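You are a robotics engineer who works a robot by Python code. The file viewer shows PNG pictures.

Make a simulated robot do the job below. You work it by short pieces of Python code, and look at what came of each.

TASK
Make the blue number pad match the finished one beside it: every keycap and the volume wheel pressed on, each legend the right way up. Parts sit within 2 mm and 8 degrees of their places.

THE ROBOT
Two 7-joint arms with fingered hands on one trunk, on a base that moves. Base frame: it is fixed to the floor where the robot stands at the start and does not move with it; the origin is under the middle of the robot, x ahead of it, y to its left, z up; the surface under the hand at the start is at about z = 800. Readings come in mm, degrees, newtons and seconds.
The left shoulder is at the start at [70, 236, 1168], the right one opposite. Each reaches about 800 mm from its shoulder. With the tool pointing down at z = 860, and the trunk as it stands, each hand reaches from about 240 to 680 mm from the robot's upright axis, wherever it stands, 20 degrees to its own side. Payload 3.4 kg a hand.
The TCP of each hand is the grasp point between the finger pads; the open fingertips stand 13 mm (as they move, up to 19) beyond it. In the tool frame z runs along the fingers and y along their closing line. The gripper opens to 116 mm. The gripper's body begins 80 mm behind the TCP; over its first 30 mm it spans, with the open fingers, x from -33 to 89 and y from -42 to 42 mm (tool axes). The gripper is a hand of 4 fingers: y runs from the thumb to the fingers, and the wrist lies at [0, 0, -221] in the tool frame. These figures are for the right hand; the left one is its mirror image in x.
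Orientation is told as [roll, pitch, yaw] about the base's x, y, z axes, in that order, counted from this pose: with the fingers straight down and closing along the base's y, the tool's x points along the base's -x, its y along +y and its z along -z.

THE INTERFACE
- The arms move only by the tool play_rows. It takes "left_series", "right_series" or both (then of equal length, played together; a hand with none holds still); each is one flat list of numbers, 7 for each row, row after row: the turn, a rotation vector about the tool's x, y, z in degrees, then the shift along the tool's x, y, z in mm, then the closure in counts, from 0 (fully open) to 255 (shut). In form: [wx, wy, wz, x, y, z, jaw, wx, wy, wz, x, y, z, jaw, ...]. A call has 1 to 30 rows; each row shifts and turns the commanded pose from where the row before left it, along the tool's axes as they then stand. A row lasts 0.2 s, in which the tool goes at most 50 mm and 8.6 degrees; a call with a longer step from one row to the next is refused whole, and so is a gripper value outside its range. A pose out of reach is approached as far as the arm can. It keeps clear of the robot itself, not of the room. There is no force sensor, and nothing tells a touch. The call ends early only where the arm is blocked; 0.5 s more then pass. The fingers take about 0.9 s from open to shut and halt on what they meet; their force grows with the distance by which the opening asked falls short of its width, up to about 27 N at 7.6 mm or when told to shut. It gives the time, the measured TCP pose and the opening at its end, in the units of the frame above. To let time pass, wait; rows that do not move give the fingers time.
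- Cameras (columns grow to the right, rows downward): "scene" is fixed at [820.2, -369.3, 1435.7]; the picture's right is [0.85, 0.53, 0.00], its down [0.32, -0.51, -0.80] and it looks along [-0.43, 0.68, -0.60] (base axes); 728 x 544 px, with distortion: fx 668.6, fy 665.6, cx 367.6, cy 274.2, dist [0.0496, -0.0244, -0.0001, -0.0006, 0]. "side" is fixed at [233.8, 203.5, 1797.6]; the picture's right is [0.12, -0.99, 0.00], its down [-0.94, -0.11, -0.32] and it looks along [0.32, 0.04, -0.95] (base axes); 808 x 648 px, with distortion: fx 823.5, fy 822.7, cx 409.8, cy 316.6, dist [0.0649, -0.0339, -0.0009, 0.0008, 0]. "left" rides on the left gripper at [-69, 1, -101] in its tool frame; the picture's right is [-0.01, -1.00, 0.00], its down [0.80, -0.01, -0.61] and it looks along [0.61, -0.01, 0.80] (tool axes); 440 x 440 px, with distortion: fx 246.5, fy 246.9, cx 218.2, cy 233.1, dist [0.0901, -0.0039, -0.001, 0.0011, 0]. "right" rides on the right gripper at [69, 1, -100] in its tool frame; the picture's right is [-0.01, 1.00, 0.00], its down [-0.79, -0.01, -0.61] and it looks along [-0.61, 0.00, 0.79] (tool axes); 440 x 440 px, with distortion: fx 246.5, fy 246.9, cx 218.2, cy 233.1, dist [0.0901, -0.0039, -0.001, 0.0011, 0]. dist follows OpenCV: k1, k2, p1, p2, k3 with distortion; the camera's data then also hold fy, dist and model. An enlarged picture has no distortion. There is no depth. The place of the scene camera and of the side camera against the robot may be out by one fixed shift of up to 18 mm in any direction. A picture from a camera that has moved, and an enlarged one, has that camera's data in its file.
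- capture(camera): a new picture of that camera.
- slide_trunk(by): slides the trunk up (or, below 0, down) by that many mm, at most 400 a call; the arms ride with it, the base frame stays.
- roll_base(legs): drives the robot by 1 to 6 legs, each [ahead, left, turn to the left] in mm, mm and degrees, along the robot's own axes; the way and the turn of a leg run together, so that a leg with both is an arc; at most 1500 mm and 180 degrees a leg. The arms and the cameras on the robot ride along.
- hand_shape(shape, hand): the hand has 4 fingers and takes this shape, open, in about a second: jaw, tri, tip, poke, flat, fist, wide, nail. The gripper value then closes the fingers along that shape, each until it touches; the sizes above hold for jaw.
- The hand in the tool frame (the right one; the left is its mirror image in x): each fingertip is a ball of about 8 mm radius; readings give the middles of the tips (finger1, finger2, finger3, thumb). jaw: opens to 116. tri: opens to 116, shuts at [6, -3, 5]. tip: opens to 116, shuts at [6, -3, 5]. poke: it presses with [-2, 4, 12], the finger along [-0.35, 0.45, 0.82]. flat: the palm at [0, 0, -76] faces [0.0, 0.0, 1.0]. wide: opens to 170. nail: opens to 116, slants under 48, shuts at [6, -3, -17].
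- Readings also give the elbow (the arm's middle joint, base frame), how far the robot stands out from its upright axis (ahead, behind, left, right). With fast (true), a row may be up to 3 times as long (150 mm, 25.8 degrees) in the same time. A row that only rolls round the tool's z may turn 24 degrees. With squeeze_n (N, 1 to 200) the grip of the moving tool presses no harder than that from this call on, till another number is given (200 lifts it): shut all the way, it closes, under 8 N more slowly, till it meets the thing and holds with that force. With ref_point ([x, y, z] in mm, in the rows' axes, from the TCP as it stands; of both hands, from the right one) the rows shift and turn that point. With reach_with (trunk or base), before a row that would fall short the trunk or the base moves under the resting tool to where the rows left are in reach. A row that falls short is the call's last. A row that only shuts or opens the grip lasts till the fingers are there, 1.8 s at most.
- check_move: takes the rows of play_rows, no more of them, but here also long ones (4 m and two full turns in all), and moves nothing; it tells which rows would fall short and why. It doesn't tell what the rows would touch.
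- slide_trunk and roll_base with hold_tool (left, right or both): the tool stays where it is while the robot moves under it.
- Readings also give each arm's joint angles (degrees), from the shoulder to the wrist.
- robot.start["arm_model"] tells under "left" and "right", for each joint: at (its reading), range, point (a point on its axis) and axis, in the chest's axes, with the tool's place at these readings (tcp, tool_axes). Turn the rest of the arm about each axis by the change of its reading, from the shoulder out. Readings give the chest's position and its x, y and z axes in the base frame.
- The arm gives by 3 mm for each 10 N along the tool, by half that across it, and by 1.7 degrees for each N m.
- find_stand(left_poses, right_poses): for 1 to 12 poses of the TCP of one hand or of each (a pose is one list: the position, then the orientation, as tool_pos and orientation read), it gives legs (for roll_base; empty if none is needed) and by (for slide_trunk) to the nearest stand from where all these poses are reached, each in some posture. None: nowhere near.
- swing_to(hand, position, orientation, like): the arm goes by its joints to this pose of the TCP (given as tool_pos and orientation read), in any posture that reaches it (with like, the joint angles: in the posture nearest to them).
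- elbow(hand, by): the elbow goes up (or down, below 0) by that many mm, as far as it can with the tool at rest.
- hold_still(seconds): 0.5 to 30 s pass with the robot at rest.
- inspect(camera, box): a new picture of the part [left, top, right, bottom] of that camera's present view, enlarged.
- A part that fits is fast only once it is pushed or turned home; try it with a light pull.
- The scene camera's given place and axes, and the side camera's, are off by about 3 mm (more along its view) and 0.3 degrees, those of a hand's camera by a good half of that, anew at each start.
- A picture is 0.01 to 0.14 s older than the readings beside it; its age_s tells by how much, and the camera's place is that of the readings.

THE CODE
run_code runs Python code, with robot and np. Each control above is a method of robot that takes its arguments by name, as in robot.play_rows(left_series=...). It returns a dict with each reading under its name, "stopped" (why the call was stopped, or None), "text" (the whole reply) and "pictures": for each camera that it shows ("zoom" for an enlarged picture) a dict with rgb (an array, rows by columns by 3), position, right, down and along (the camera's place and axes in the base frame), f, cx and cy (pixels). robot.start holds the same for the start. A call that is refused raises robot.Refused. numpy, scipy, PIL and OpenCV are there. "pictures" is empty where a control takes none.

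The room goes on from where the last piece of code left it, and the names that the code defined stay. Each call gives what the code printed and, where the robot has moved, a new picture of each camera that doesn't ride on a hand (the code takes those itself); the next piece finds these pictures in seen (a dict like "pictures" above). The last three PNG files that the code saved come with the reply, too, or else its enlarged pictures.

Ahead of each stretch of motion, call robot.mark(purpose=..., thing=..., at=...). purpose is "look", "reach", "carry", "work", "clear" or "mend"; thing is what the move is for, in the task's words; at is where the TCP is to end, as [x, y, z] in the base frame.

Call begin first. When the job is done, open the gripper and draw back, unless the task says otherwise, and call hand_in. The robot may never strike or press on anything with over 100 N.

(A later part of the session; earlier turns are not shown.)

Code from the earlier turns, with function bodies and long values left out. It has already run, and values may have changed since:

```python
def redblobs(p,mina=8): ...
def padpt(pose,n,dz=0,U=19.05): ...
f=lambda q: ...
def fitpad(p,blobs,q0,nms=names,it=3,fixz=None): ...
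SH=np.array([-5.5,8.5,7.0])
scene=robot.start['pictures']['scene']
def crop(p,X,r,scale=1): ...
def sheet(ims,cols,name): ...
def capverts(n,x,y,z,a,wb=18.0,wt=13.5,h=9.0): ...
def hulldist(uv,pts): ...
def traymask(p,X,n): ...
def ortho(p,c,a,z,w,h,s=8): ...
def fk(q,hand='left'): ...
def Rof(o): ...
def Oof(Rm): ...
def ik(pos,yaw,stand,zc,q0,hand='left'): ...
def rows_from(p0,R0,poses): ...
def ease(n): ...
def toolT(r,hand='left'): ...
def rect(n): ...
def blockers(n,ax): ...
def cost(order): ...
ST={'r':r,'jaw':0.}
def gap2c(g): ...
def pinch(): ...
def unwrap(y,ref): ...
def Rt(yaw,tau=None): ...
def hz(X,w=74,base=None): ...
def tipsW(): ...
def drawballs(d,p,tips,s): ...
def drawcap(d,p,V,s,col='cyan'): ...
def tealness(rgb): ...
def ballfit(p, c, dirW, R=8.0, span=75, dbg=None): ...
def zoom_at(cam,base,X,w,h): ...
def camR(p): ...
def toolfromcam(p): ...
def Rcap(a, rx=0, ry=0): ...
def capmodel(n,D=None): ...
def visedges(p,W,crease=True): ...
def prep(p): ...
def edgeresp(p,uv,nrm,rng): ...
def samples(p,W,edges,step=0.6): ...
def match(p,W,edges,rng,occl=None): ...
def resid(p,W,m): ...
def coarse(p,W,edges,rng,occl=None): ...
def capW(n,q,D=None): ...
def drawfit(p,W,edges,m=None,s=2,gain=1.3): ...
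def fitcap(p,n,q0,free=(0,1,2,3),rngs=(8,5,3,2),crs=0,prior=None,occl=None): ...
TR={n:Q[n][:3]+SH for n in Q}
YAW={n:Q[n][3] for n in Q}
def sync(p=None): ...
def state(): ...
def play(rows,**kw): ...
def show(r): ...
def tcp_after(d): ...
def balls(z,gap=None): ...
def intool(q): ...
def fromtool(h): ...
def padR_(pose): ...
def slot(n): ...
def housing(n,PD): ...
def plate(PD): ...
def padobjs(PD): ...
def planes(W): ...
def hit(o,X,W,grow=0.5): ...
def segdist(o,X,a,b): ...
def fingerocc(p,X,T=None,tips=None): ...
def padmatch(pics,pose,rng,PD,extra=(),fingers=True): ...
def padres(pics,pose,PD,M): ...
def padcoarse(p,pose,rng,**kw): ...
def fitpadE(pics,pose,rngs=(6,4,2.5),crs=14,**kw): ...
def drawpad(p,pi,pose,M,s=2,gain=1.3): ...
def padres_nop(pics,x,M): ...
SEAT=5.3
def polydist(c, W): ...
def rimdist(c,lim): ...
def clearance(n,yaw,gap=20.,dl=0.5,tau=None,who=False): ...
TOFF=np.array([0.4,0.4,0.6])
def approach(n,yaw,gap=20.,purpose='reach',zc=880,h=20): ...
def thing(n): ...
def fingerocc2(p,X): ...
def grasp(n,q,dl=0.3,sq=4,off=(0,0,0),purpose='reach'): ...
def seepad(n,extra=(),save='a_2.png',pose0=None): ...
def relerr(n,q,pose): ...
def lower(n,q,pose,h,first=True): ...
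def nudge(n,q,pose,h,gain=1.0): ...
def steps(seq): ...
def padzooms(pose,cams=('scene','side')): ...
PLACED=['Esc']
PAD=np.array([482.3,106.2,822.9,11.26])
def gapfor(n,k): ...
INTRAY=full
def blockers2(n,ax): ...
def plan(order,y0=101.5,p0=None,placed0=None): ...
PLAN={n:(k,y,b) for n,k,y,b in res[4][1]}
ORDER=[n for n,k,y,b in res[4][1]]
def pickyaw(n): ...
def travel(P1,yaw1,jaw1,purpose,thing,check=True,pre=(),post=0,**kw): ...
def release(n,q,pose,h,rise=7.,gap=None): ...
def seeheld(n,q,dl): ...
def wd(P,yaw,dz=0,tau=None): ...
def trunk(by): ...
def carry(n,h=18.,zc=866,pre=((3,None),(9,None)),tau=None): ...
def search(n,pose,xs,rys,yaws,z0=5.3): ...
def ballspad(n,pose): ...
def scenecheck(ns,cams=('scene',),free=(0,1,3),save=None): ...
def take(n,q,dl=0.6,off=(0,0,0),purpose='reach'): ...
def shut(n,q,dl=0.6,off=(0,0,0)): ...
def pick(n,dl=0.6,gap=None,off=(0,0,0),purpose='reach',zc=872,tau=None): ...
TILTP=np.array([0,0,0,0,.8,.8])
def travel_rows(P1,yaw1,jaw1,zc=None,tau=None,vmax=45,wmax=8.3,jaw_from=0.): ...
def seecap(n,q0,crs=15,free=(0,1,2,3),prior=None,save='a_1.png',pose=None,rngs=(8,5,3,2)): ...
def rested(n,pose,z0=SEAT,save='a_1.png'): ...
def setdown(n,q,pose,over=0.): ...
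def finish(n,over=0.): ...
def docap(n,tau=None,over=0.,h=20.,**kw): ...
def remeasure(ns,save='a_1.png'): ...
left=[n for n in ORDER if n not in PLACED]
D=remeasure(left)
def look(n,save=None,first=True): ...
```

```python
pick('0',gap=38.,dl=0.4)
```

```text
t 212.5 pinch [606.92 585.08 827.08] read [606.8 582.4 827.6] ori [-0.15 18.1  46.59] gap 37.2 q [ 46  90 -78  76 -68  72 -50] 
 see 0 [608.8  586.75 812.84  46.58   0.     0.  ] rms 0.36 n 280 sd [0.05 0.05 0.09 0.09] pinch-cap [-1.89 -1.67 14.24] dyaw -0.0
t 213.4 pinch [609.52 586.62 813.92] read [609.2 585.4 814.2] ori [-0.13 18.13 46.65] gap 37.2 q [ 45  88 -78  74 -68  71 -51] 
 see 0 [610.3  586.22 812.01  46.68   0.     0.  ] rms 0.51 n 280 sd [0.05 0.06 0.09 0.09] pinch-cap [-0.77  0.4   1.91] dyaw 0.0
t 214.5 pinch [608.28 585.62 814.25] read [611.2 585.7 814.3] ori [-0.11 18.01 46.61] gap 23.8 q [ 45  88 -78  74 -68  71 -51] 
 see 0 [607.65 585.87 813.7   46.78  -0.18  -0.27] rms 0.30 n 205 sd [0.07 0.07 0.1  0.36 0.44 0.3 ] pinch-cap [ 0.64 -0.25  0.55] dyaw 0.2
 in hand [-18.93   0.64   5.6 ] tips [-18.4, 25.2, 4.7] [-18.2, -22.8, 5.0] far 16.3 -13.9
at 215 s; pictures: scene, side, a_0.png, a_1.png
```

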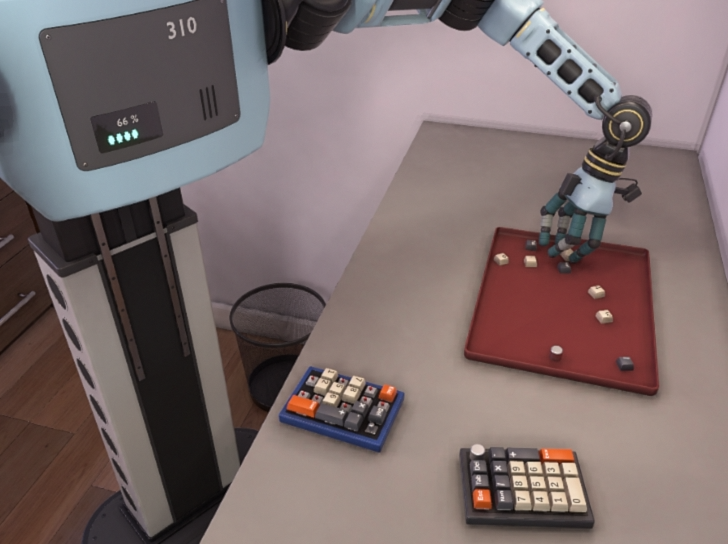

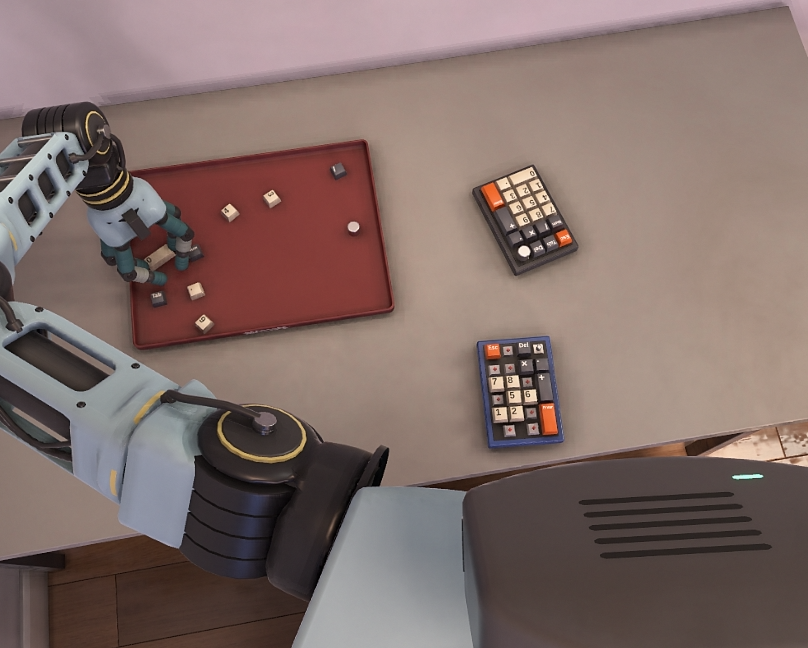

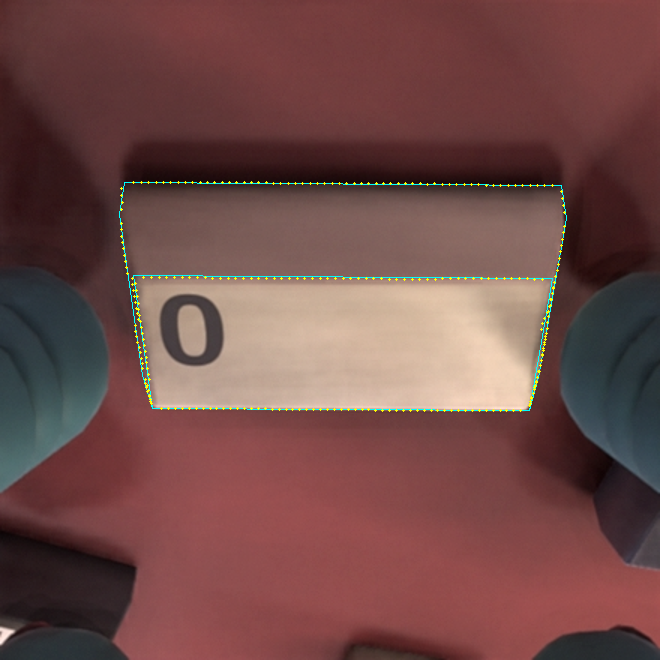

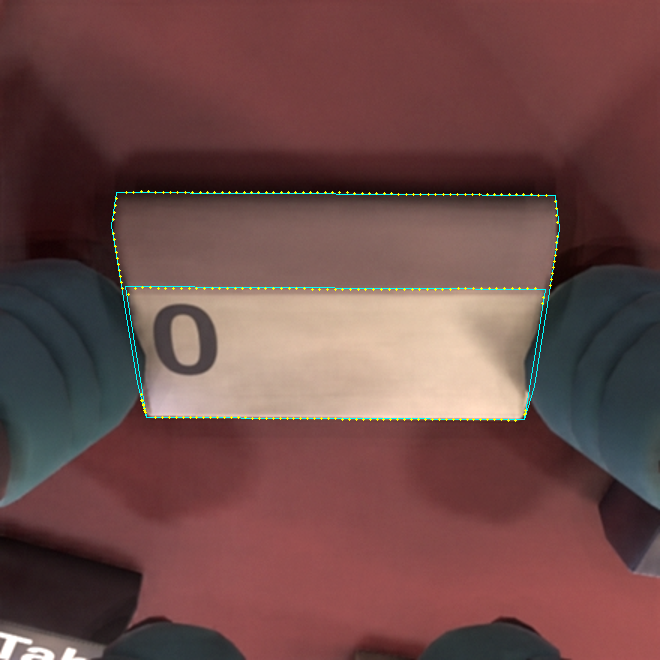

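```python
def pick(n,dl=0.6,gap=None,off=(0,0,0),purpose='reach',zc=874,tau=None):
    k=PLAN[n][0];yaw=pickyaw(n);gap=gap or gapfor(n,k)+.7
    travel(TR[n]+TOFF+[0,0,22]+off,yaw,gap2c(gap),purpose,thing(n),zc=zc,tau=tau)
    q,inf=seecap(n,np.r_[TR[n]+TOFF,YAW[n]],crs=40,save='a_0.png')
    dq=q[:4]-np.r_[TR[n]+TOFF,YAW[n]]
    assert inf['rms']<.85 and inf['n']>130 and np.abs(dq[:3]).max()<3.5 and abs(dq[3])<4,('odd fit',dq)
    return take(n,q,dl,off,purpose)
q,pose=carry('0',h=20.);setdown('0',q,pose)
print(clearance('Num',pickyaw('Num')))
```

```text
t 219.2 pinch [434.73 116.38 843.58] read [434.1 116.2 843.7] ori [-0.33 17.96 11.14] gap 20.6 q [  55   39  -87  124 -107   82   19] 
 pad [483.59 106.99 823.17  11.28] rms 0.92 n 1904 sd [0.02 0.02 0.04 0.02]
 see 0 [434.69 117.34 842.6   11.1   -0.05  -0.17] rms 0.22 n 192 sd [0.08 0.06 0.1  0.5  0.61 0.3 ] pinch-cap [ 0.04 -0.96  0.98] dyaw -0.0
 in hand [-19.44   0.95   5.88] gap 20.6
 ERR top [ 1.7   0.66 19.43] bottom [ 1.72  0.65 10.43] yaw -0.18
t 220.3 pinch [431.31 115.98 834.78] read [429.9 114.6 834.2] ori [-0.23 17.96 11.2 ] gap 20.6 q [  54   39  -88  123 -108   82   19] 
 pad [482.98 107.46 823.23  11.34] rms 1.03 n 1611 sd [0.02 0.02 0.04 0.03]
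 see 0 [431.12 116.92 833.63  11.57  -0.32  -0.37] rms 0.25 n 155 sd [0.1  0.06 0.12 0.54 0.6  0.27] pinch-cap [ 0.2  -0.94  1.15] dyaw 0.4
 in hand [-19.34   0.96   6.09] gap 20.6
 ERR top [-1.37  0.42 10.4 ] bottom [-1.31  0.37  1.4 ] yaw 0.23
t 223.2 pinch [433.58 115.43 839.68] read [433.5 114.2 840.5] ori [-0.26 17.96 11.05] gap 38.0 q [  54   39  -87  123 -107   82   19] 
 pad [483.03 106.54 823.16  11.3 ] rms 1.06 n 1783 sd [0.03 0.02 0.05 0.03]
 see 0 [432.82 116.   828.86  11.14   0.2   -0.77] rms 0.37 n 213 sd [0.09 0.05 0.11 0.23 0.3  0.31] pinch-cap [ 0.76 -0.56 10.82] dyaw 0.1
 REST top [0.25 0.06 5.7 ] bottom [ 0.37  0.09 -3.3 ] yaw -0.17 tilt [ 0.2 -0.8]
[(34.1, '.'), (4.9, '.')]
at 223 s; pictures: scene, side, a_2.png, a_1.png
```

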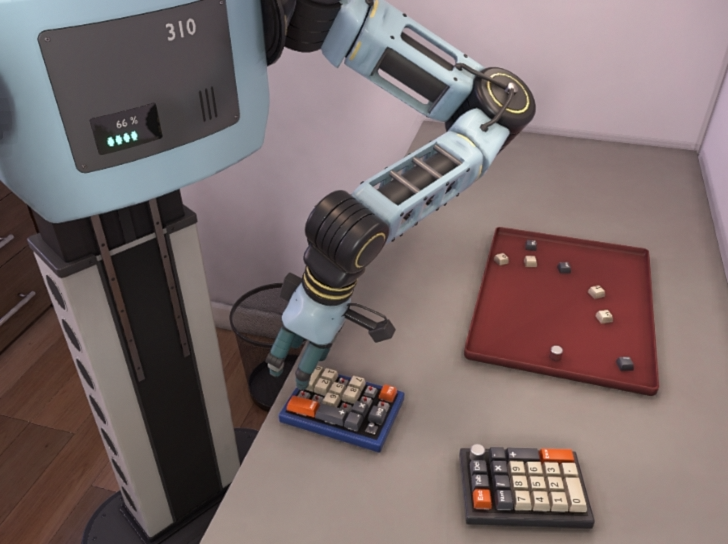

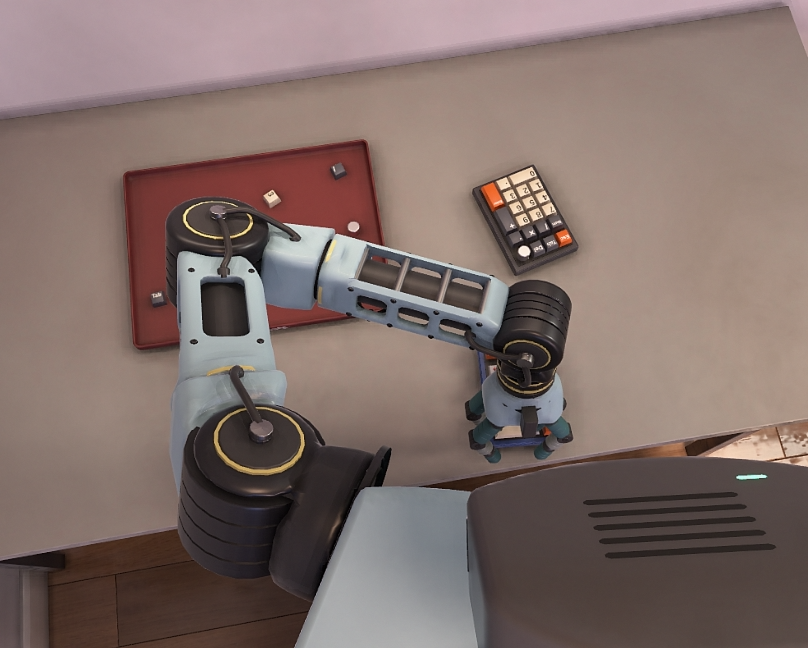

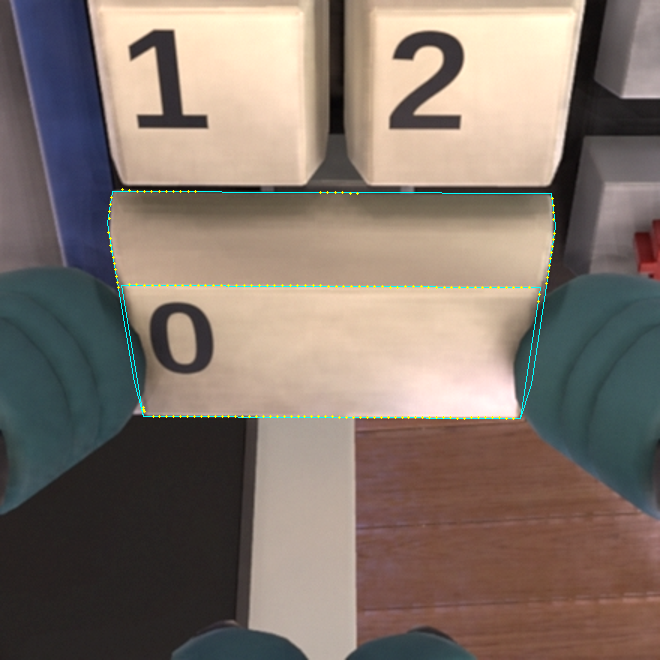

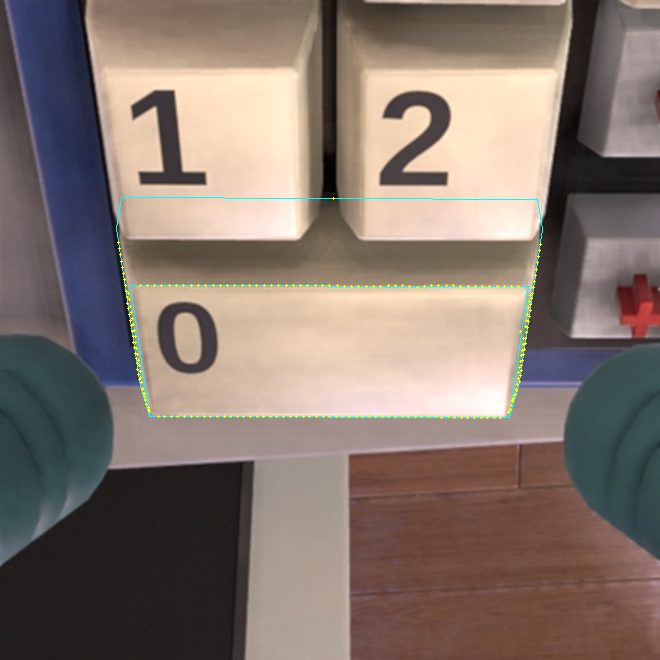

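```python
docap('Num')
print(clearance('.',pickyaw('.')),clearance('Tab',pickyaw('Tab')))
docap('.')
```

```text
===== Num
t 227.1 pinch [618.14 544.21 833.96] read [618.3 543.3 834.5] ori [ 0.13 18.09 32.94] gap 21.8 q [ 48  87 -76  82 -76  76 -52] 
 see Num [620.36 542.74 812.34  33.29   0.     0.  ] rms 0.40 n 184 sd [0.07 0.05 0.13 0.13] pinch-cap [-2.22  1.47 21.62] dyaw 0.3
t 228.0 pinch [619.72 542.72 812.76] read [621.4 540.3 813.6] ori [ 0.17 18.16 33.36] gap 21.8 q [ 47  84 -77  79 -76  74 -53] 
 see Num [619.42 543.66 811.73  32.99   0.     0.  ] rms 0.68 n 184 sd [0.1  0.06 0.14 0.15] pinch-cap [ 0.3  -0.93  1.04] dyaw -0.4
t 229.1 pinch [619.18 541.71 813.22] read [621.1 540.6 813.5] ori [ 0.09 18.06 33.42] gap 9.3 q [ 47  84 -77  79 -76  74 -53] 
 see Num [619.85 541.83 812.98  32.85   0.52  -0.69] rms 0.43 n 127 sd [0.09 0.07 0.13 0.31 0.43 0.33] pinch-cap [-0.68 -0.12  0.24] dyaw -0.6
 in hand [-19.68  -0.27   5.03] tips [-18.4, 14.6, 4.9] [-18.2, -15.5, 5.3] far 8.9 -5.7
t 233.2 pinch [503.87 139.52 843.25] read [503.7 138.7 844.2] ori [ 0.   18.   11.62] gap 7.8 q [  58   44  -84  116 -100   83    6] 
 pad [482.65 105.73 822.5   11.19] rms 0.79 n 2259 sd [0.02 0.01 0.03 0.01]
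 see Num [504.37 139.33 841.69  11.04   0.46  -1.13] rms 0.49 n 102 sd [0.1  0.04 0.13 0.43 0.54 0.33] pinch-cap [-0.5   0.18  1.56] dyaw -0.6
 in hand [-19.91  -0.28   6.34] gap 7.8
 ERR top [-0.74  0.17 19.19] bottom [-0.57  0.25 10.19] yaw -0.15
t 234.0 pinch [505.7  142.14 833.27] read [506.4 141.3 834.5] ori [ 0.14 18.02 11.63] gap 7.8 q [  57   44  -84  114 -101   82    5] 
 pad [483.17 107.72 822.41  11.21] rms 0.80 n 1990 sd [0.02 0.01 0.03 0.02]
 see Num [506.27 141.94 831.85  11.1    0.95  -0.68] rms 0.55 n 103 sd [0.1  0.05 0.13 0.38 0.5  0.31] pinch-cap [-0.57  0.19  1.42] dyaw -0.5
 in hand [-19.93  -0.31   6.19] gap 7.8
 ERR top [0.74 0.51 9.43] bottom [0.85 0.66 0.44] yaw -0.11
t 236.3 pinch [504.28 139.61 839.55] read [504.3 137.7 839.7] ori [ 0.01 17.93 11.66] gap 18.9 q [  57   44  -84  115 -100   82    6] 
 pad [482.05 107.1  823.3   11.23] rms 0.77 n 2929 sd [0.02 0.01 0.02 0.01]
 see Num [504.24 140.68 828.59  11.48   0.17  -0.76] rms 0.37 n 158 sd [0.12 0.04 0.15 0.14 0.31 0.33] pinch-cap [ 0.04 -1.07 10.96] dyaw -0.2
 REST top [-0.27  0.05  5.29] bottom [-0.15  0.07 -3.71] yaw 0.26 tilt [ 0.2 -0.8]
[(7.9, '9'), (45.3, 'rim')] [(16.2, 'rim'), (5.0, '.')]
===== .
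t 240.8 pinch [567.62 529.14 832.87] read [567.3 529.  833.4] ori [  0.06  18.02 120.82] gap 19.5 q [ 47 108 -89 108 -68  37  30] 
 see . [568.72 529.57 811.86  30.75   0.     0.  ] rms 0.42 n 184 sd [0.05 0.08 0.13 0.14] pinch-cap [-1.09 -0.43 21.01] dyaw -0.1
t 241.7 pinch [567.89 530.77 813.36] read [568.9 530.6 813. ] ori [  0.1   18.02 120.92] gap 19.5 q [ 46 105 -91 105 -68  34  28] 
 see . [567.99 530.12 812.34  30.86   0.     0.  ] rms 0.42 n 184 sd [0.05 0.07 0.11 0.12] pinch-cap [-0.1   0.65  1.02] dyaw -0.1
t 242.8 pinch [566.58 531.52 813.88] read [568.2 529.7 813.9] ori [  0.17  17.96 120.96] gap 6.0 q [ 46 105 -91 105 -68  34  28] 
 see . [567.06 530.78 813.08  30.74   0.38   0.21] rms 0.44 n 116 sd [0.06 0.09 0.14 0.43 0.36 0.57] pinch-cap [-0.47  0.73  0.8 ] dyaw -0.2
 in hand [-18.42  -0.03   6.03] tips [-19.0, 15.1, 5.1] [-18.2, -14.6, 4.8] far 6.7 -6.8
t 247.0 pinch [437.12  87.27 843.46] read [438.4  86.  842.9] ori [ -0.27  18.01 101.28] gap 8.2 q [  47   40  -87  133 -140   78  118] 
 pad [481.31 107.36 823.82  11.25] rms 0.72 n 1510 sd [0.01 0.03 0.04 0.02]
 see . [437.19  86.5  841.9   10.56   0.22  -0.63] rms 0.40 n 101 sd [0.04 0.1  0.14 0.51 0.41 0.64] pinch-cap [-0.07  0.76  1.56] dyaw -0.7
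 in hand [-18.76   0.09   6.72] gap 8.2
 ERR top [ 0.28 -2.33 18.08] bottom [ 0.38 -2.29  9.08] yaw -0.69
t 248.0 pinch [436.79  89.08 834.71] read [437.7  89.4 834.9] ori [ -0.22  17.9  101.87] gap 8.2 q [  46   40  -88  132 -141   77  118] 
 pad [482.07 105.57 823.05  11.28] rms 0.87 n 1558 sd [0.01 0.03 0.04 0.03]
 see . [436.87  88.22 833.06  11.52   0.13  -0.86] rms 0.29 n 66 sd [0.06 0.19 0.2  0.52 0.47 0.59] pinch-cap [-0.08  0.86  1.65] dyaw -0.3
 in hand [-18.69   0.1    6.83] gap 8.2
 ERR top [-0.09  1.35 10.01] bottom [0.04 1.37 1.01] yaw 0.24
t 250.3 pinch [435.77  88.82 839.84] read [436.3  87.5 841. ] ori [ -0.21  18.   101.84] gap 19.3 q [  46   40  -87  133 -141   78  118] 
 pad [481.45 105.98 823.12  11.34] rms 0.76 n 1723 sd [0.01 0.03 0.04 0.02]
 see . [436.66  87.11 828.32  11.09   0.45   0.12] rms 0.31 n 150 sd [0.05 0.13 0.15 0.14 0.37 0.36] pinch-cap [-0.89  1.71 11.52] dyaw -0.8
 REST top [ 0.   -0.17  5.2 ] bottom [-0.01 -0.1  -3.8 ] yaw -0.25 tilt [0.4 0.1]
at 250 s; pictures: scene, side, a_0.png, a_2.png, a_1.png
```

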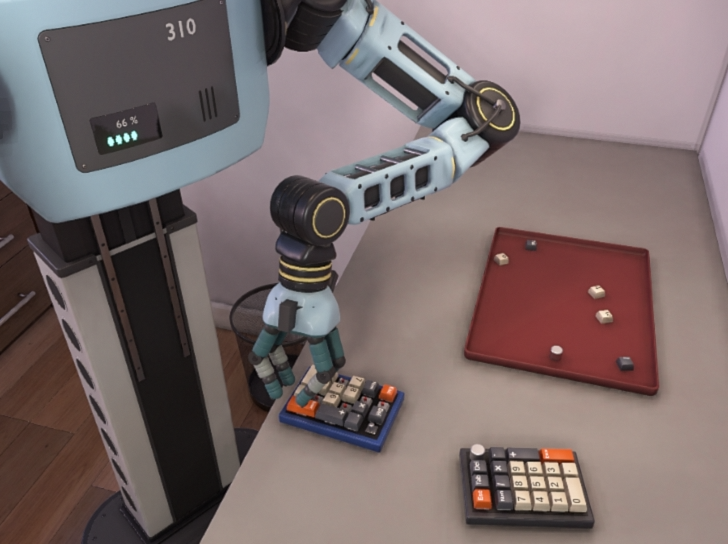

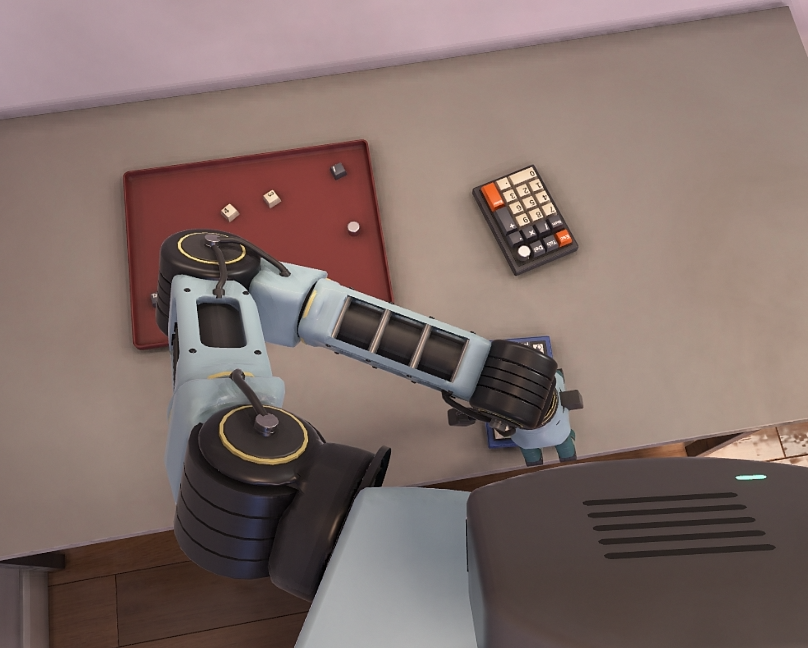

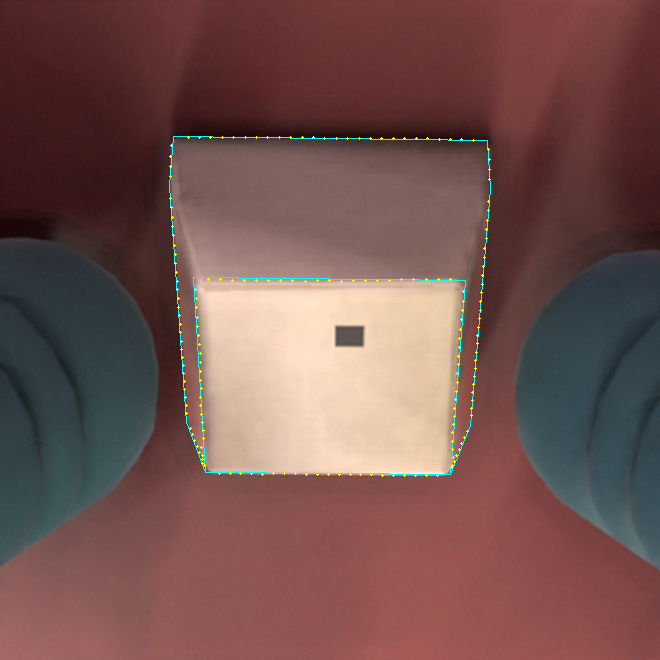

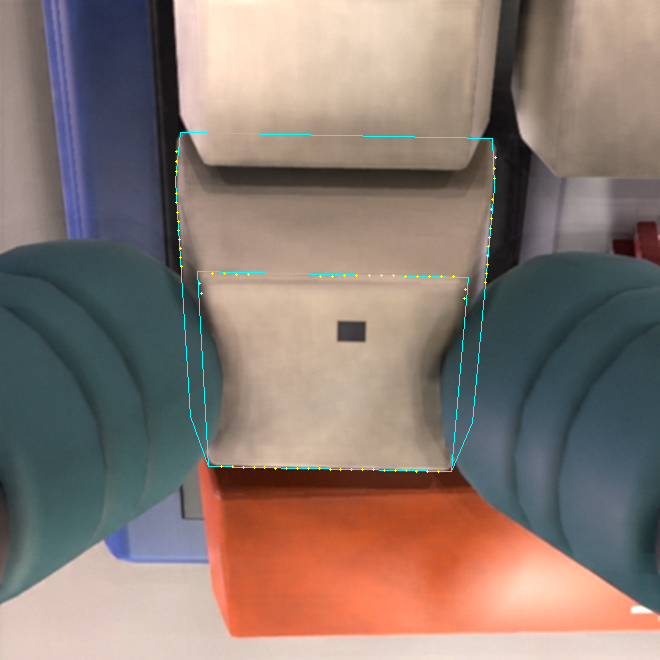

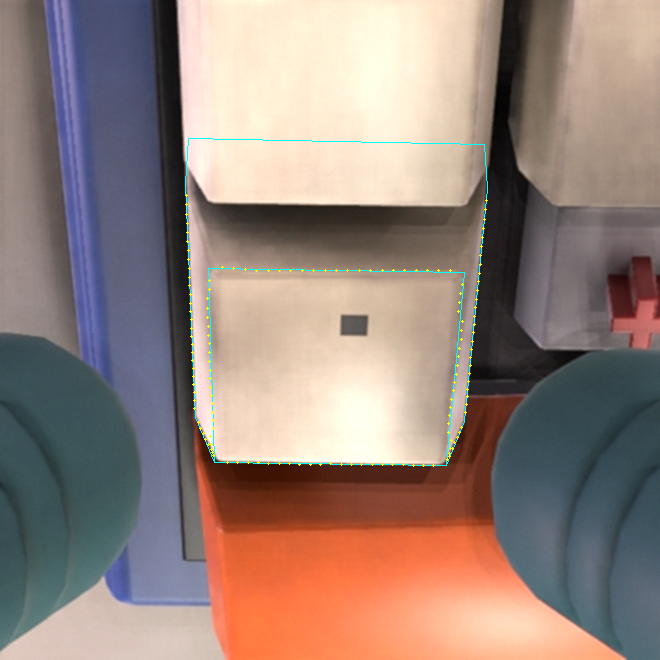

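```python
docap('Tab')
print('=====4');pick('4',dl=0.8);q,pose=carry('4',h=22.,zc=872);dl=(pinch()-q[:3])[2];lower('4',q,pose,10-dl+5.3+1.0);q,pose=look('4',first=False)
```

```text
===== Tab
t 254.2 pinch [552.39 574.91 833.35] read [550.7 573.7 834. ] ori [  0.19  17.93 111.79] gap 20.5 q [ 53 109 -96 100 -59  43   7] 
 see Tab [552.63 575.1  812.23  22.1    0.     0.  ] rms 0.47 n 184 sd [0.04 0.1  0.15 0.15] pinch-cap [-0.24 -0.18 21.12] dyaw 0.3
t 255.1 pinch [552.5  575.06 813.67] read [552.3 576.5 813.8] ori [  0.4   17.94 112.39] gap 20.5 q [ 53 106 -98  97 -58  40   6] 
 see Tab [552.48 573.69 812.36  22.43   0.     0.  ] rms 0.53 n 184 sd [0.03 0.09 0.11 0.14] pinch-cap [0.02 1.37 1.31] dyaw 0.0
t 256.2 pinch [551.91 574.51 813.21] read [553.2 573.  813.4] ori [  0.2   17.9  112.31] gap 9.6 q [ 53 106 -98  98 -58  40   6] 
 see Tab [551.26 574.95 812.44  24.81   0.93  -0.66] rms 0.60 n 135 sd [0.06 0.11 0.15 0.27 0.38 0.43] pinch-cap [ 0.65 -0.44  0.77] dyaw 2.5
 in hand [-19.86   0.43   5.53] tips [-20.0, 15.8, 5.2] [-19.0, -14.7, 5.7] far 9.7 -7.6
t 260.4 pinch [532.32 125.08 844.35] read [531.8 126.  844.7] ori [-0.21 18.08 98.58] gap 8.1 q [  51   51  -80  125 -124   68   97] 
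 pad [482.75 105.08 822.81  11.29] rms 0.92 n 1551 sd [0.02 0.04 0.05 0.03]
 see Tab [531.95 125.48 842.59  10.65   4.03  -0.11] rms 0.78 n 105 sd [0.06 0.15 0.19 0.49 0.39 0.63] pinch-cap [ 0.37 -0.39  1.76] dyaw 2.1
 in hand [-19.97   0.31   6.53] gap 8.1
 ERR top [ 0.81  0.85 19.77] bottom [ 0.83  1.48 10.79] yaw -0.64
t 261.3 pinch [531.31 124.69 832.63] read [532.  124.6 833.2] ori [-0.12 18.13 99.12] gap 8.1 q [  50   50  -81  123 -126   68   97] 
 pad [482.03 106.11 822.58  11.29] rms 0.90 n 1674 sd [0.01 0.04 0.04 0.02]
 see Tab [530.85 124.62 830.53  11.45   2.66  -0.11] rms 0.32 n 77 sd [0.05 0.17 0.18 0.41 0.36 0.49] pinch-cap [0.47 0.06 2.1 ] dyaw 2.3
 in hand [-19.66   0.48   6.99] gap 8.1
 ERR top [ 0.07 -0.92  7.94] bottom [ 0.08 -0.51 -1.05] yaw 0.15
t 263.4 pinch [530.64 125.6  839.51] read [529.7 125.  839.6] ori [-0.11 17.98 99.04] gap 18.4 q [  50   50  -80  124 -125   68   97] 
 pad [482.06 106.6  822.71  11.22] rms 0.88 n 1889 sd [0.01 0.04 0.05 0.02]
 see Tab [530.6  125.39 827.68  11.26   0.79   0.12] rms 0.40 n 145 sd [0.05 0.15 0.17 0.19 0.45 0.37] pinch-cap [ 0.05  0.22 11.83] dyaw 2.2
 REST top [-0.17 -0.54  4.97] bottom [-0.18 -0.42 -4.03] yaw 0.03 tilt [0.8 0.1]
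=====4
t 266.4 pinch [681.18 510.9  835.78] read [682.7 510.9 835.5] ori [ 0.06 18.1  51.57] gap 18.9 q [ 52  76 -72  70 -76  78 -35] 
 see 4 [682.79 507.55 813.42  51.4    0.     0.  ] rms 0.42 n 184 sd [0.05 0.07 0.12 0.12] pinch-cap [-1.62  3.35 22.37] dyaw -0.2
t 268.1 pinch [683.48 506.31 813.25] read [682.3 506.2 814.8] ori [ 0.1  18.01 51.73] gap 19.7 q [ 50  73 -73  67 -76  76 -36] 
 see 4 [683.6  507.54 812.5   51.46   0.     0.  ] rms 0.42 n 184 sd [0.06 0.07 0.11 0.12] pinch-cap [-0.12 -1.23  0.75] dyaw -0.3
t 269.1 pinch [683.86 506.42 813.66] read [682.6 506.2 815.2] ori [ 0.07 18.01 51.68] gap 6.1 q [ 50  73 -73  67 -76  76 -36] 
 see 4 [685.08 507.68 812.77  53.23   0.41  -0.19] rms 0.35 n 119 sd [0.06 0.07 0.12 0.34 0.45 0.4 ] pinch-cap [-1.22 -1.27  0.89] dyaw 1.6
 in hand [-20.94  -0.17   5.3 ] tips [-19.6, 15.4, 5.1] [-19.2, -15.4, 5.2] far 7.1 -6.7
t 273.3 pinch [464.8  132.65 845.75] read [463.7 131.9 847.1] ori [-0.38 17.86  9.66] gap 6.1 q [  54   43  -84  122 -104   84   11] 
 pad [483.29 106.52 822.35  11.36] rms 0.79 n 1928 sd [0.02 0.01 0.04 0.02]
 see 4 [466.46 133.54 844.27  11.19   0.19  -1.09] rms 0.53 n 108 sd [0.11 0.04 0.15 0.35 0.49 0.42] pinch-cap [-1.66 -0.89  1.48] dyaw 1.5
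 in hand [-21.15   0.6    5.86] gap 6.1
 ERR top [-1.66  1.23 21.92] bottom [-1.49  1.26 12.92] yaw -0.17
t 274.1 pinch [466.12 132.08 838.01] read [466.  130.8 840.3] ori [-0.23 17.83  9.77] gap 6.0 q [  54   43  -84  120 -105   83   10] 
 pad [483.06 106.77 821.75  11.45] rms 0.80 n 1929 sd [0.02 0.01 0.03 0.02]
 see 4 [467.82 133.01 836.6   11.18   0.41  -0.74] rms 0.42 n 108 sd [0.09 0.04 0.12 0.33 0.45 0.37] pinch-cap [-1.7  -0.93  1.41] dyaw 1.4
 in hand [-21.17   0.63   5.78] gap 6.0
 ERR top [-0.2   0.17 14.84] bottom [-0.08  0.23  5.85] yaw -0.28
at 274 s; pictures: scene, side, a_0.png, a_1.png, a_2.png
```

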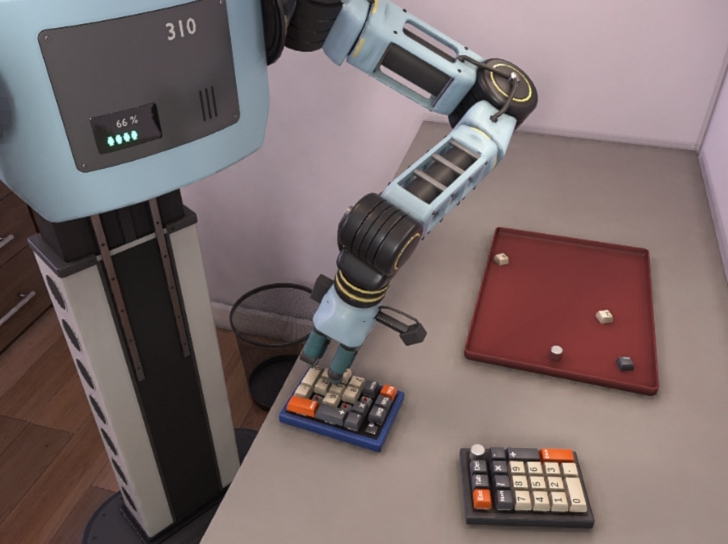

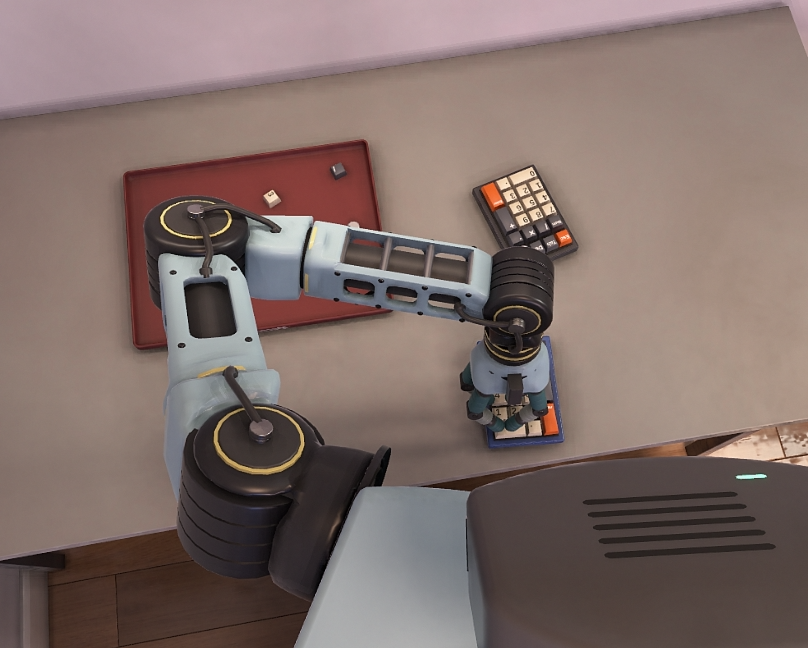

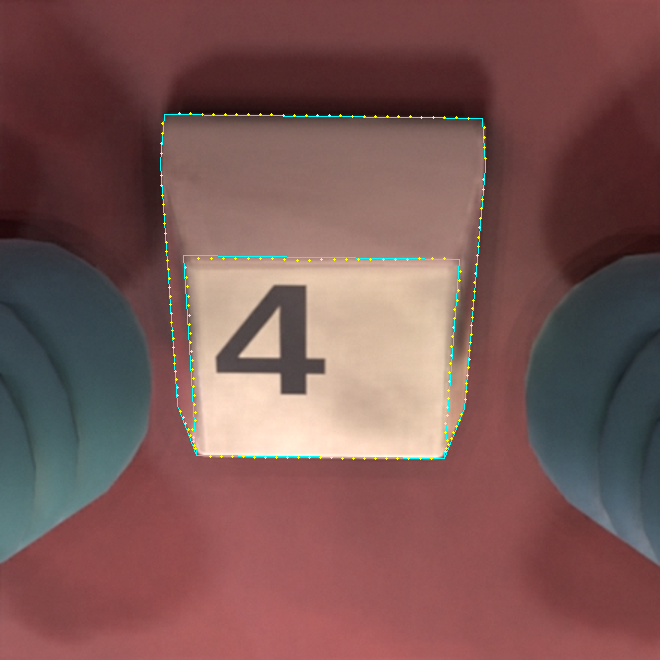

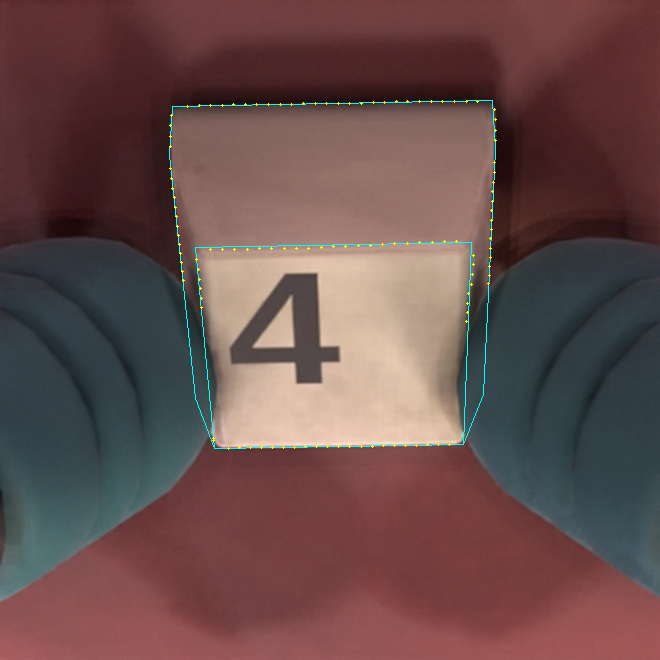

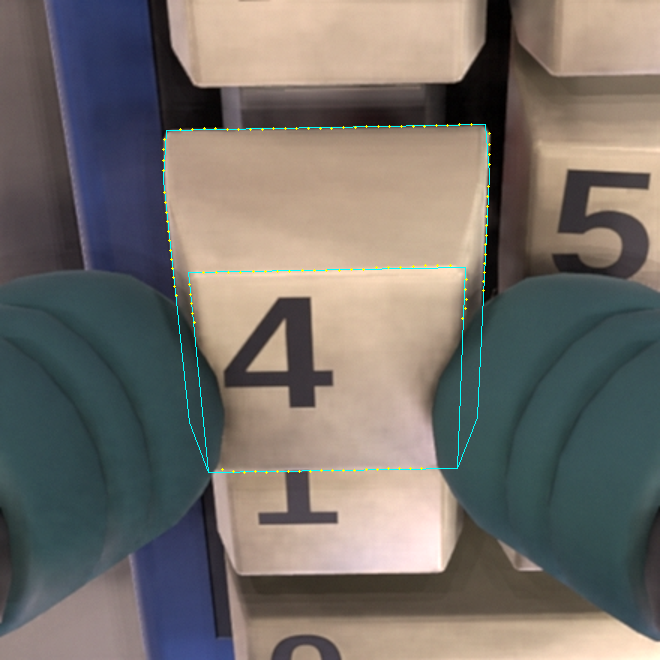

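```python
q,pose=release('4',q,pose,13.9);d,db,ey=relerr('4',q,pose)
assert np.abs(d[:2]).max()<1.2 and abs(d[2]-SEAT)<1.5 and abs(ey)<1.5 and ST['restinf']['rms']<.85,'not seated'
PLACED.append('4')
PLAN['/']=(0,35,2)
print(clearance('9',pickyaw('9'),18,tau=22),clearance('/',pickyaw('/')),clearance('3',pickyaw('3')))
INTRAY_=INTRAY
for dy in (0,6,10):
    for sh in (0,1.5,2.5):
        keep=TR['9'].copy();y=pickyaw('9')+dy;TR['9']=keep+np.r_[np.cos(np.radians(y)),np.sin(np.radians(y)),0]*sh
        print(dy,sh,clearance('9',y,18,tau=22));TR['9']=keep
```

```text
t 276.5 pinch [464.77 131.4  845.35] read [465.9 129.1 846.2] ori [-0.21 17.86  9.77] gap 18.9 q [  54   43  -84  121 -104   84   11] 
 pad [481.68 106.54 823.2   11.37] rms 0.85 n 2471 sd [0.02 0.01 0.03 0.02]
 see 4 [466.73 132.68 828.26  11.23   0.23  -0.47] rms 0.34 n 150 sd [0.12 0.04 0.16 0.14 0.34 0.36] pinch-cap [-1.96 -1.28 17.09] dyaw 1.5
 REST top [0.03 0.   5.07] bottom [ 0.1   0.04 -3.93] yaw -0.15 tilt [ 0.2 -0.5]
[(-1.1, 'rim'), (3.1, 'rim')] [(14.7, 'rim'), (7.6, 'rim')] [(42.7, 'rim'), (63.1, 'knob')]
0 0 [(-1.1, 'rim'), (3.1, 'rim')]
0 1.5 [(-1.0, 'rim'), (3.1, 'rim')]
0 2.5 [(-0.3, 'rim'), (3.2, 'rim')]
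6 0 [(-2.4, 'rim'), (3.6, 'rim')]
6 1.5 [(-1.3, 'rim'), (4.2, 'rim')]
6 2.5 [(-1.0, 'rim'), (4.7, 'rim')]
10 0 [(-3.2, 'rim'), (5.1, 'rim')]
10 1.5 [(-2.2, 'rim'), (5.1, 'rim')]
10 2.5 [(-1.6, 'rim'), (5.2, 'rim')]
at 276 s; pictures: scene, side, a_1.png
```

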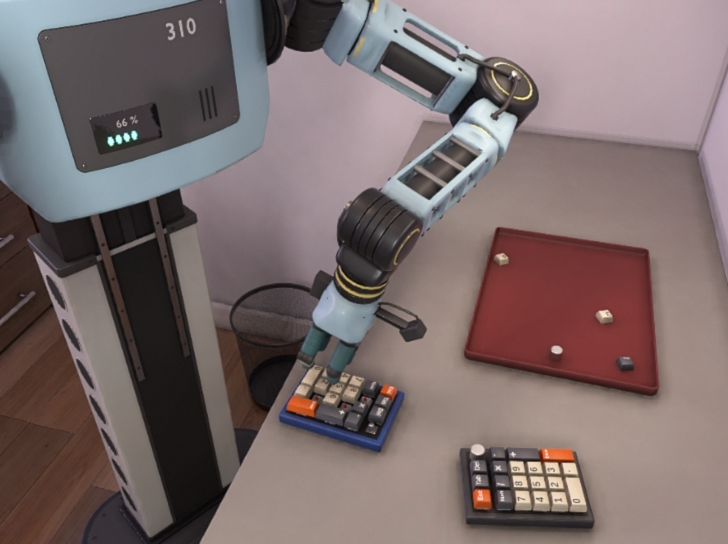

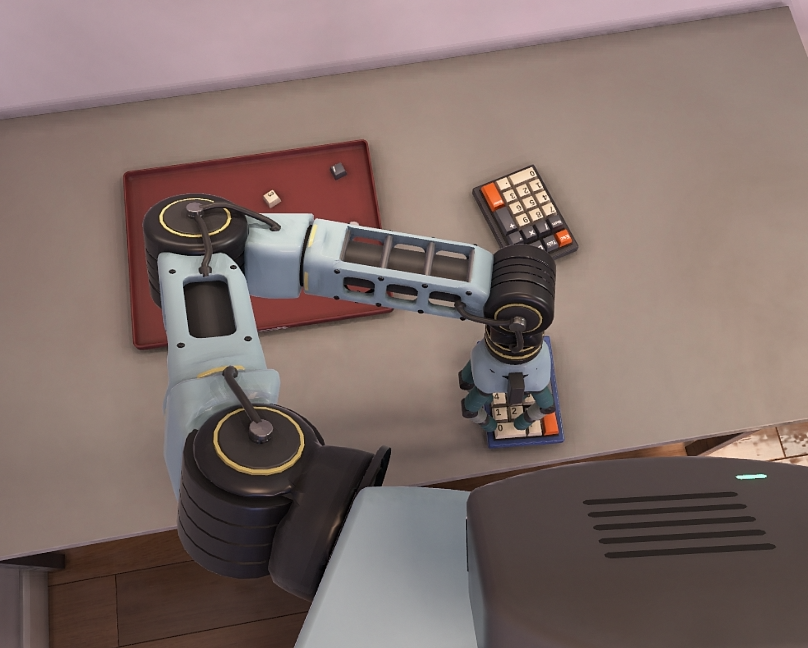

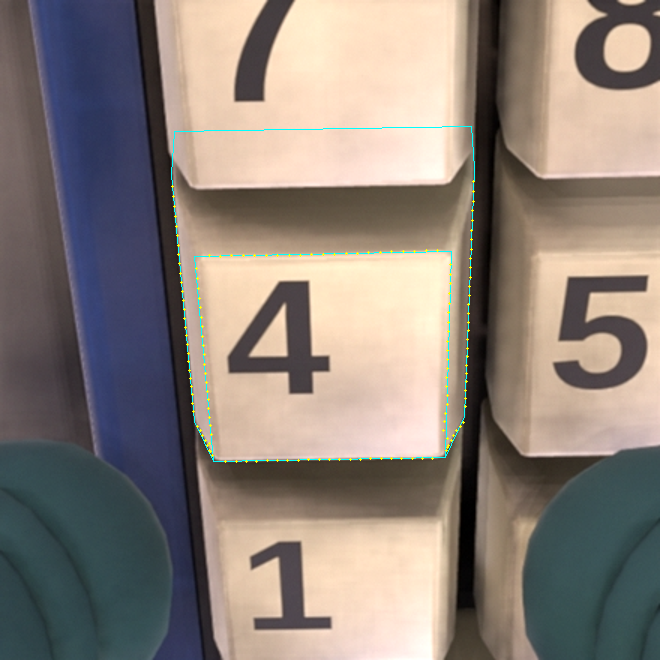

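```python
docap('/',dl=0.8,over=5.3,h=22.)
docap('3',dl=0.8,over=5.3,h=22.)
```

```text
===== /
t 279.3 pinch [764.32 373.98 834.67] read [764.6 371.7 834.7] ori [ 0.29 18.16 34.67] gap 20.1 q [ 63  46 -71  49 -89  89 -41] 
 see / [761.9  373.74 812.34  34.96   0.     0.  ] rms 0.57 n 184 sd [0.1  0.06 0.17 0.17] pinch-cap [ 2.42  0.24 22.32] dyaw 0.3
t 280.6 pinch [760.47 374.08 812.5 ] read [760.6 372.7 814.6] ori [ 0.3  18.11 35.06] gap 20.6 q [ 61  45 -72  46 -89  86 -42] 
 see / [760.93 373.74 811.34  34.93   0.     0.  ] rms 0.60 n 184 sd [0.08 0.06 0.12 0.14] pinch-cap [-0.45  0.34  1.16] dyaw -0.1
t 281.5 pinch [760.12 374.36 812.78] read [760.4 373.  814.8] ori [ 0.37 18.1  35.18] gap 9.8 q [ 61  45 -72  46 -89  86 -42] 
 see / [760.89 374.33 811.88  33.42   1.45  -0.33] rms 0.48 n 114 sd [0.09 0.07 0.15 0.41 0.52 0.47] pinch-cap [-0.77  0.02  0.9 ] dyaw -1.8
 in hand [-19.87  -0.47   5.66] tips [-18.6, 14.1, 5.2] [-18.1, -15.0, 5.0] far 10.8 -10.2
t 284.6 pinch [506.63 119.01 844.6 ] read [507.4 117.4 844.4] ori [-0.26 17.9  12.62] gap 7.6 q [  57   40  -82  113 -101   84    8] 
 pad [482.15 105.85 822.8   11.27] rms 0.88 n 3094 sd [0.02 0.01 0.03 0.01]
 see / [507.82 118.02 843.49  12.12   0.26  -1.23] rms 0.37 n 105 sd [0.09 0.05 0.13 0.47 0.59 0.35] pinch-cap [-1.19  0.99  1.11] dyaw -0.5
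 in hand [-20.24  -1.22   5.77] gap 7.6
 ERR top [-1.02 -2.61 20.69] bottom [-0.83 -2.57 11.69] yaw 0.85
t 285.5 pinch [508.61 123.34 838.8 ] read [509.8 122.5 841.7] ori [-0.16 17.97 12.05] gap 7.6 q [  56   41  -82  112 -101   84    6] 
 pad [483.02 106.61 821.93  11.23] rms 0.85 n 2923 sd [0.02 0.01 0.03 0.01]
 see / [509.53 122.24 837.36  11.41   0.34  -1.18] rms 0.64 n 105 sd [0.12 0.05 0.15 0.4  0.5  0.33] pinch-cap [-0.91  1.1   1.44] dyaw -0.6
 in hand [-20.08  -1.26   6.17] gap 7.6
 ERR top [ 0.47  0.64 15.42] bottom [0.66 0.7  6.43] yaw 0.18
t 287.9 pinch [508.16 122.22 845.61] read [508.6 121.1 847.4] ori [-0.25 17.91 12.11] gap 19.1 q [  57   40  -82  113 -101   84    7] 
 pad [482.54 106.62 822.86  11.31] rms 0.89 n 3858 sd [0.01 0.01 0.02 0.01]
 see / [508.28 121.22 827.8   10.94   0.72  -0.83] rms 0.51 n 184 sd [0.1  0.04 0.14 0.16 0.34 0.37] pinch-cap [-0.12  1.   17.81] dyaw -1.2
 REST top [-0.47 -0.26  4.95] bottom [-0.34 -0.15 -4.05] yaw -0.36 tilt [ 0.7 -0.8]
===== 3
t 291.5 pinch [711.58 455.84 834.45] read [711.6 454.8 835.4] ori [ 0.15 18.15 43.15] gap 19.8 q [ 54  66 -70  66 -83  83 -36] 
 see 3 [710.17 457.19 812.46 -46.23   0.     0.  ] rms 0.45 n 184 sd [0.07 0.06 0.13 0.13] pinch-cap [ 1.41 -1.36 21.99] dyaw 0.6
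t 292.5 pinch [708.84 456.67 813.46] read [709.7 455.4 814.7] ori [ 0.14 18.23 43.81] gap 19.8 q [ 52  64 -70  63 -83  81 -37] 
 see 3 [709.18 455.96 811.73 -46.26   0.     0.  ] rms 0.46 n 184 sd [0.07 0.07 0.12 0.13] pinch-cap [-0.34  0.71  1.73] dyaw -0.1
t 293.7 pinch [710.12 455.69 813.05] read [711.7 455.2 813.3] ori [ 0.06 18.22 43.88] gap 8.0 q [ 52  64 -70  63 -83  81 -37] 
 see 3 [711.13 455.62 812.37 -44.91   0.01   0.19] rms 0.32 n 111 sd [0.07 0.07 0.13 0.38 0.42 0.48] pinch-cap [-1.01  0.07  0.68] dyaw 1.2
 in hand [-19.86  -0.75   5.44] tips [-18.9, 13.7, 4.4] [-19.4, -15.1, 5.2] far 7.2 -6.9
t 297.9 pinch [456.52  88.51 842.85] read [457.2  88.4 844. ] ori [ -0.29  17.79 100.2 ] gap 7.9 q [  45   41  -83  131 -137   78  112] 
 pad [482.02 105.98 822.73  11.29] rms 0.93 n 2089 sd [0.01 0.02 0.04 0.03]
 see 3 [457.07  89.34 840.67  11.54   0.64   1.14] rms 0.49 n 110 sd [0.05 0.1  0.14 0.4  0.49 0.55] pinch-cap [-0.55 -0.83  2.18] dyaw 1.3
 in hand [-20.35  -0.68   6.86] gap 7.9
 ERR top [ 0.85 -1.91 17.95] bottom [ 0.67 -1.81  8.95] yaw 0.25
t 298.6 pinch [454.7   92.29 839.78] read [454.7  92.1 840. ] ori [ -0.32  17.81 100.21] gap 7.9 q [  45   41  -83  131 -138   77  112] 
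 pad [481.69 107.28 823.56  11.31] rms 0.90 n 1914 sd [0.01 0.03 0.04 0.03]
 see 3 [455.25  93.36 837.98  10.8    0.98   1.72] rms 0.42 n 111 sd [0.04 0.1  0.13 0.37 0.4  0.49] pinch-cap [-0.55 -1.07  1.8 ] dyaw 0.6
 in hand [-20.46  -0.73   6.43] gap 7.9
 ERR top [-0.08  1.06 14.42] bottom [-0.35  1.21  5.42] yaw -0.51
t 301.1 pinch [455.82  89.99 845.36] read [455.5  91.1 844.5] ori [ -0.35  17.87 100.11] gap 20.4 q [  45   41  -83  131 -137   78  112] 
 pad [481.88 106.41 824.45  11.2 ] rms 0.91 n 2399 sd [0.01 0.02 0.04 0.02]
 see 3 [455.81  91.28 829.33  12.2    0.4    0.13] rms 0.37 n 150 sd [0.05 0.13 0.16 0.15 0.41 0.37] pinch-cap [ 0.01 -1.29 16.03] dyaw 2.1
 REST top [ 0.07 -0.25  4.88] bottom [ 0.05 -0.19 -4.12] yaw 1.00 tilt [0.4 0.1]
at 301 s; pictures: scene, side, a_0.png, a_2.png, a_1.png
```

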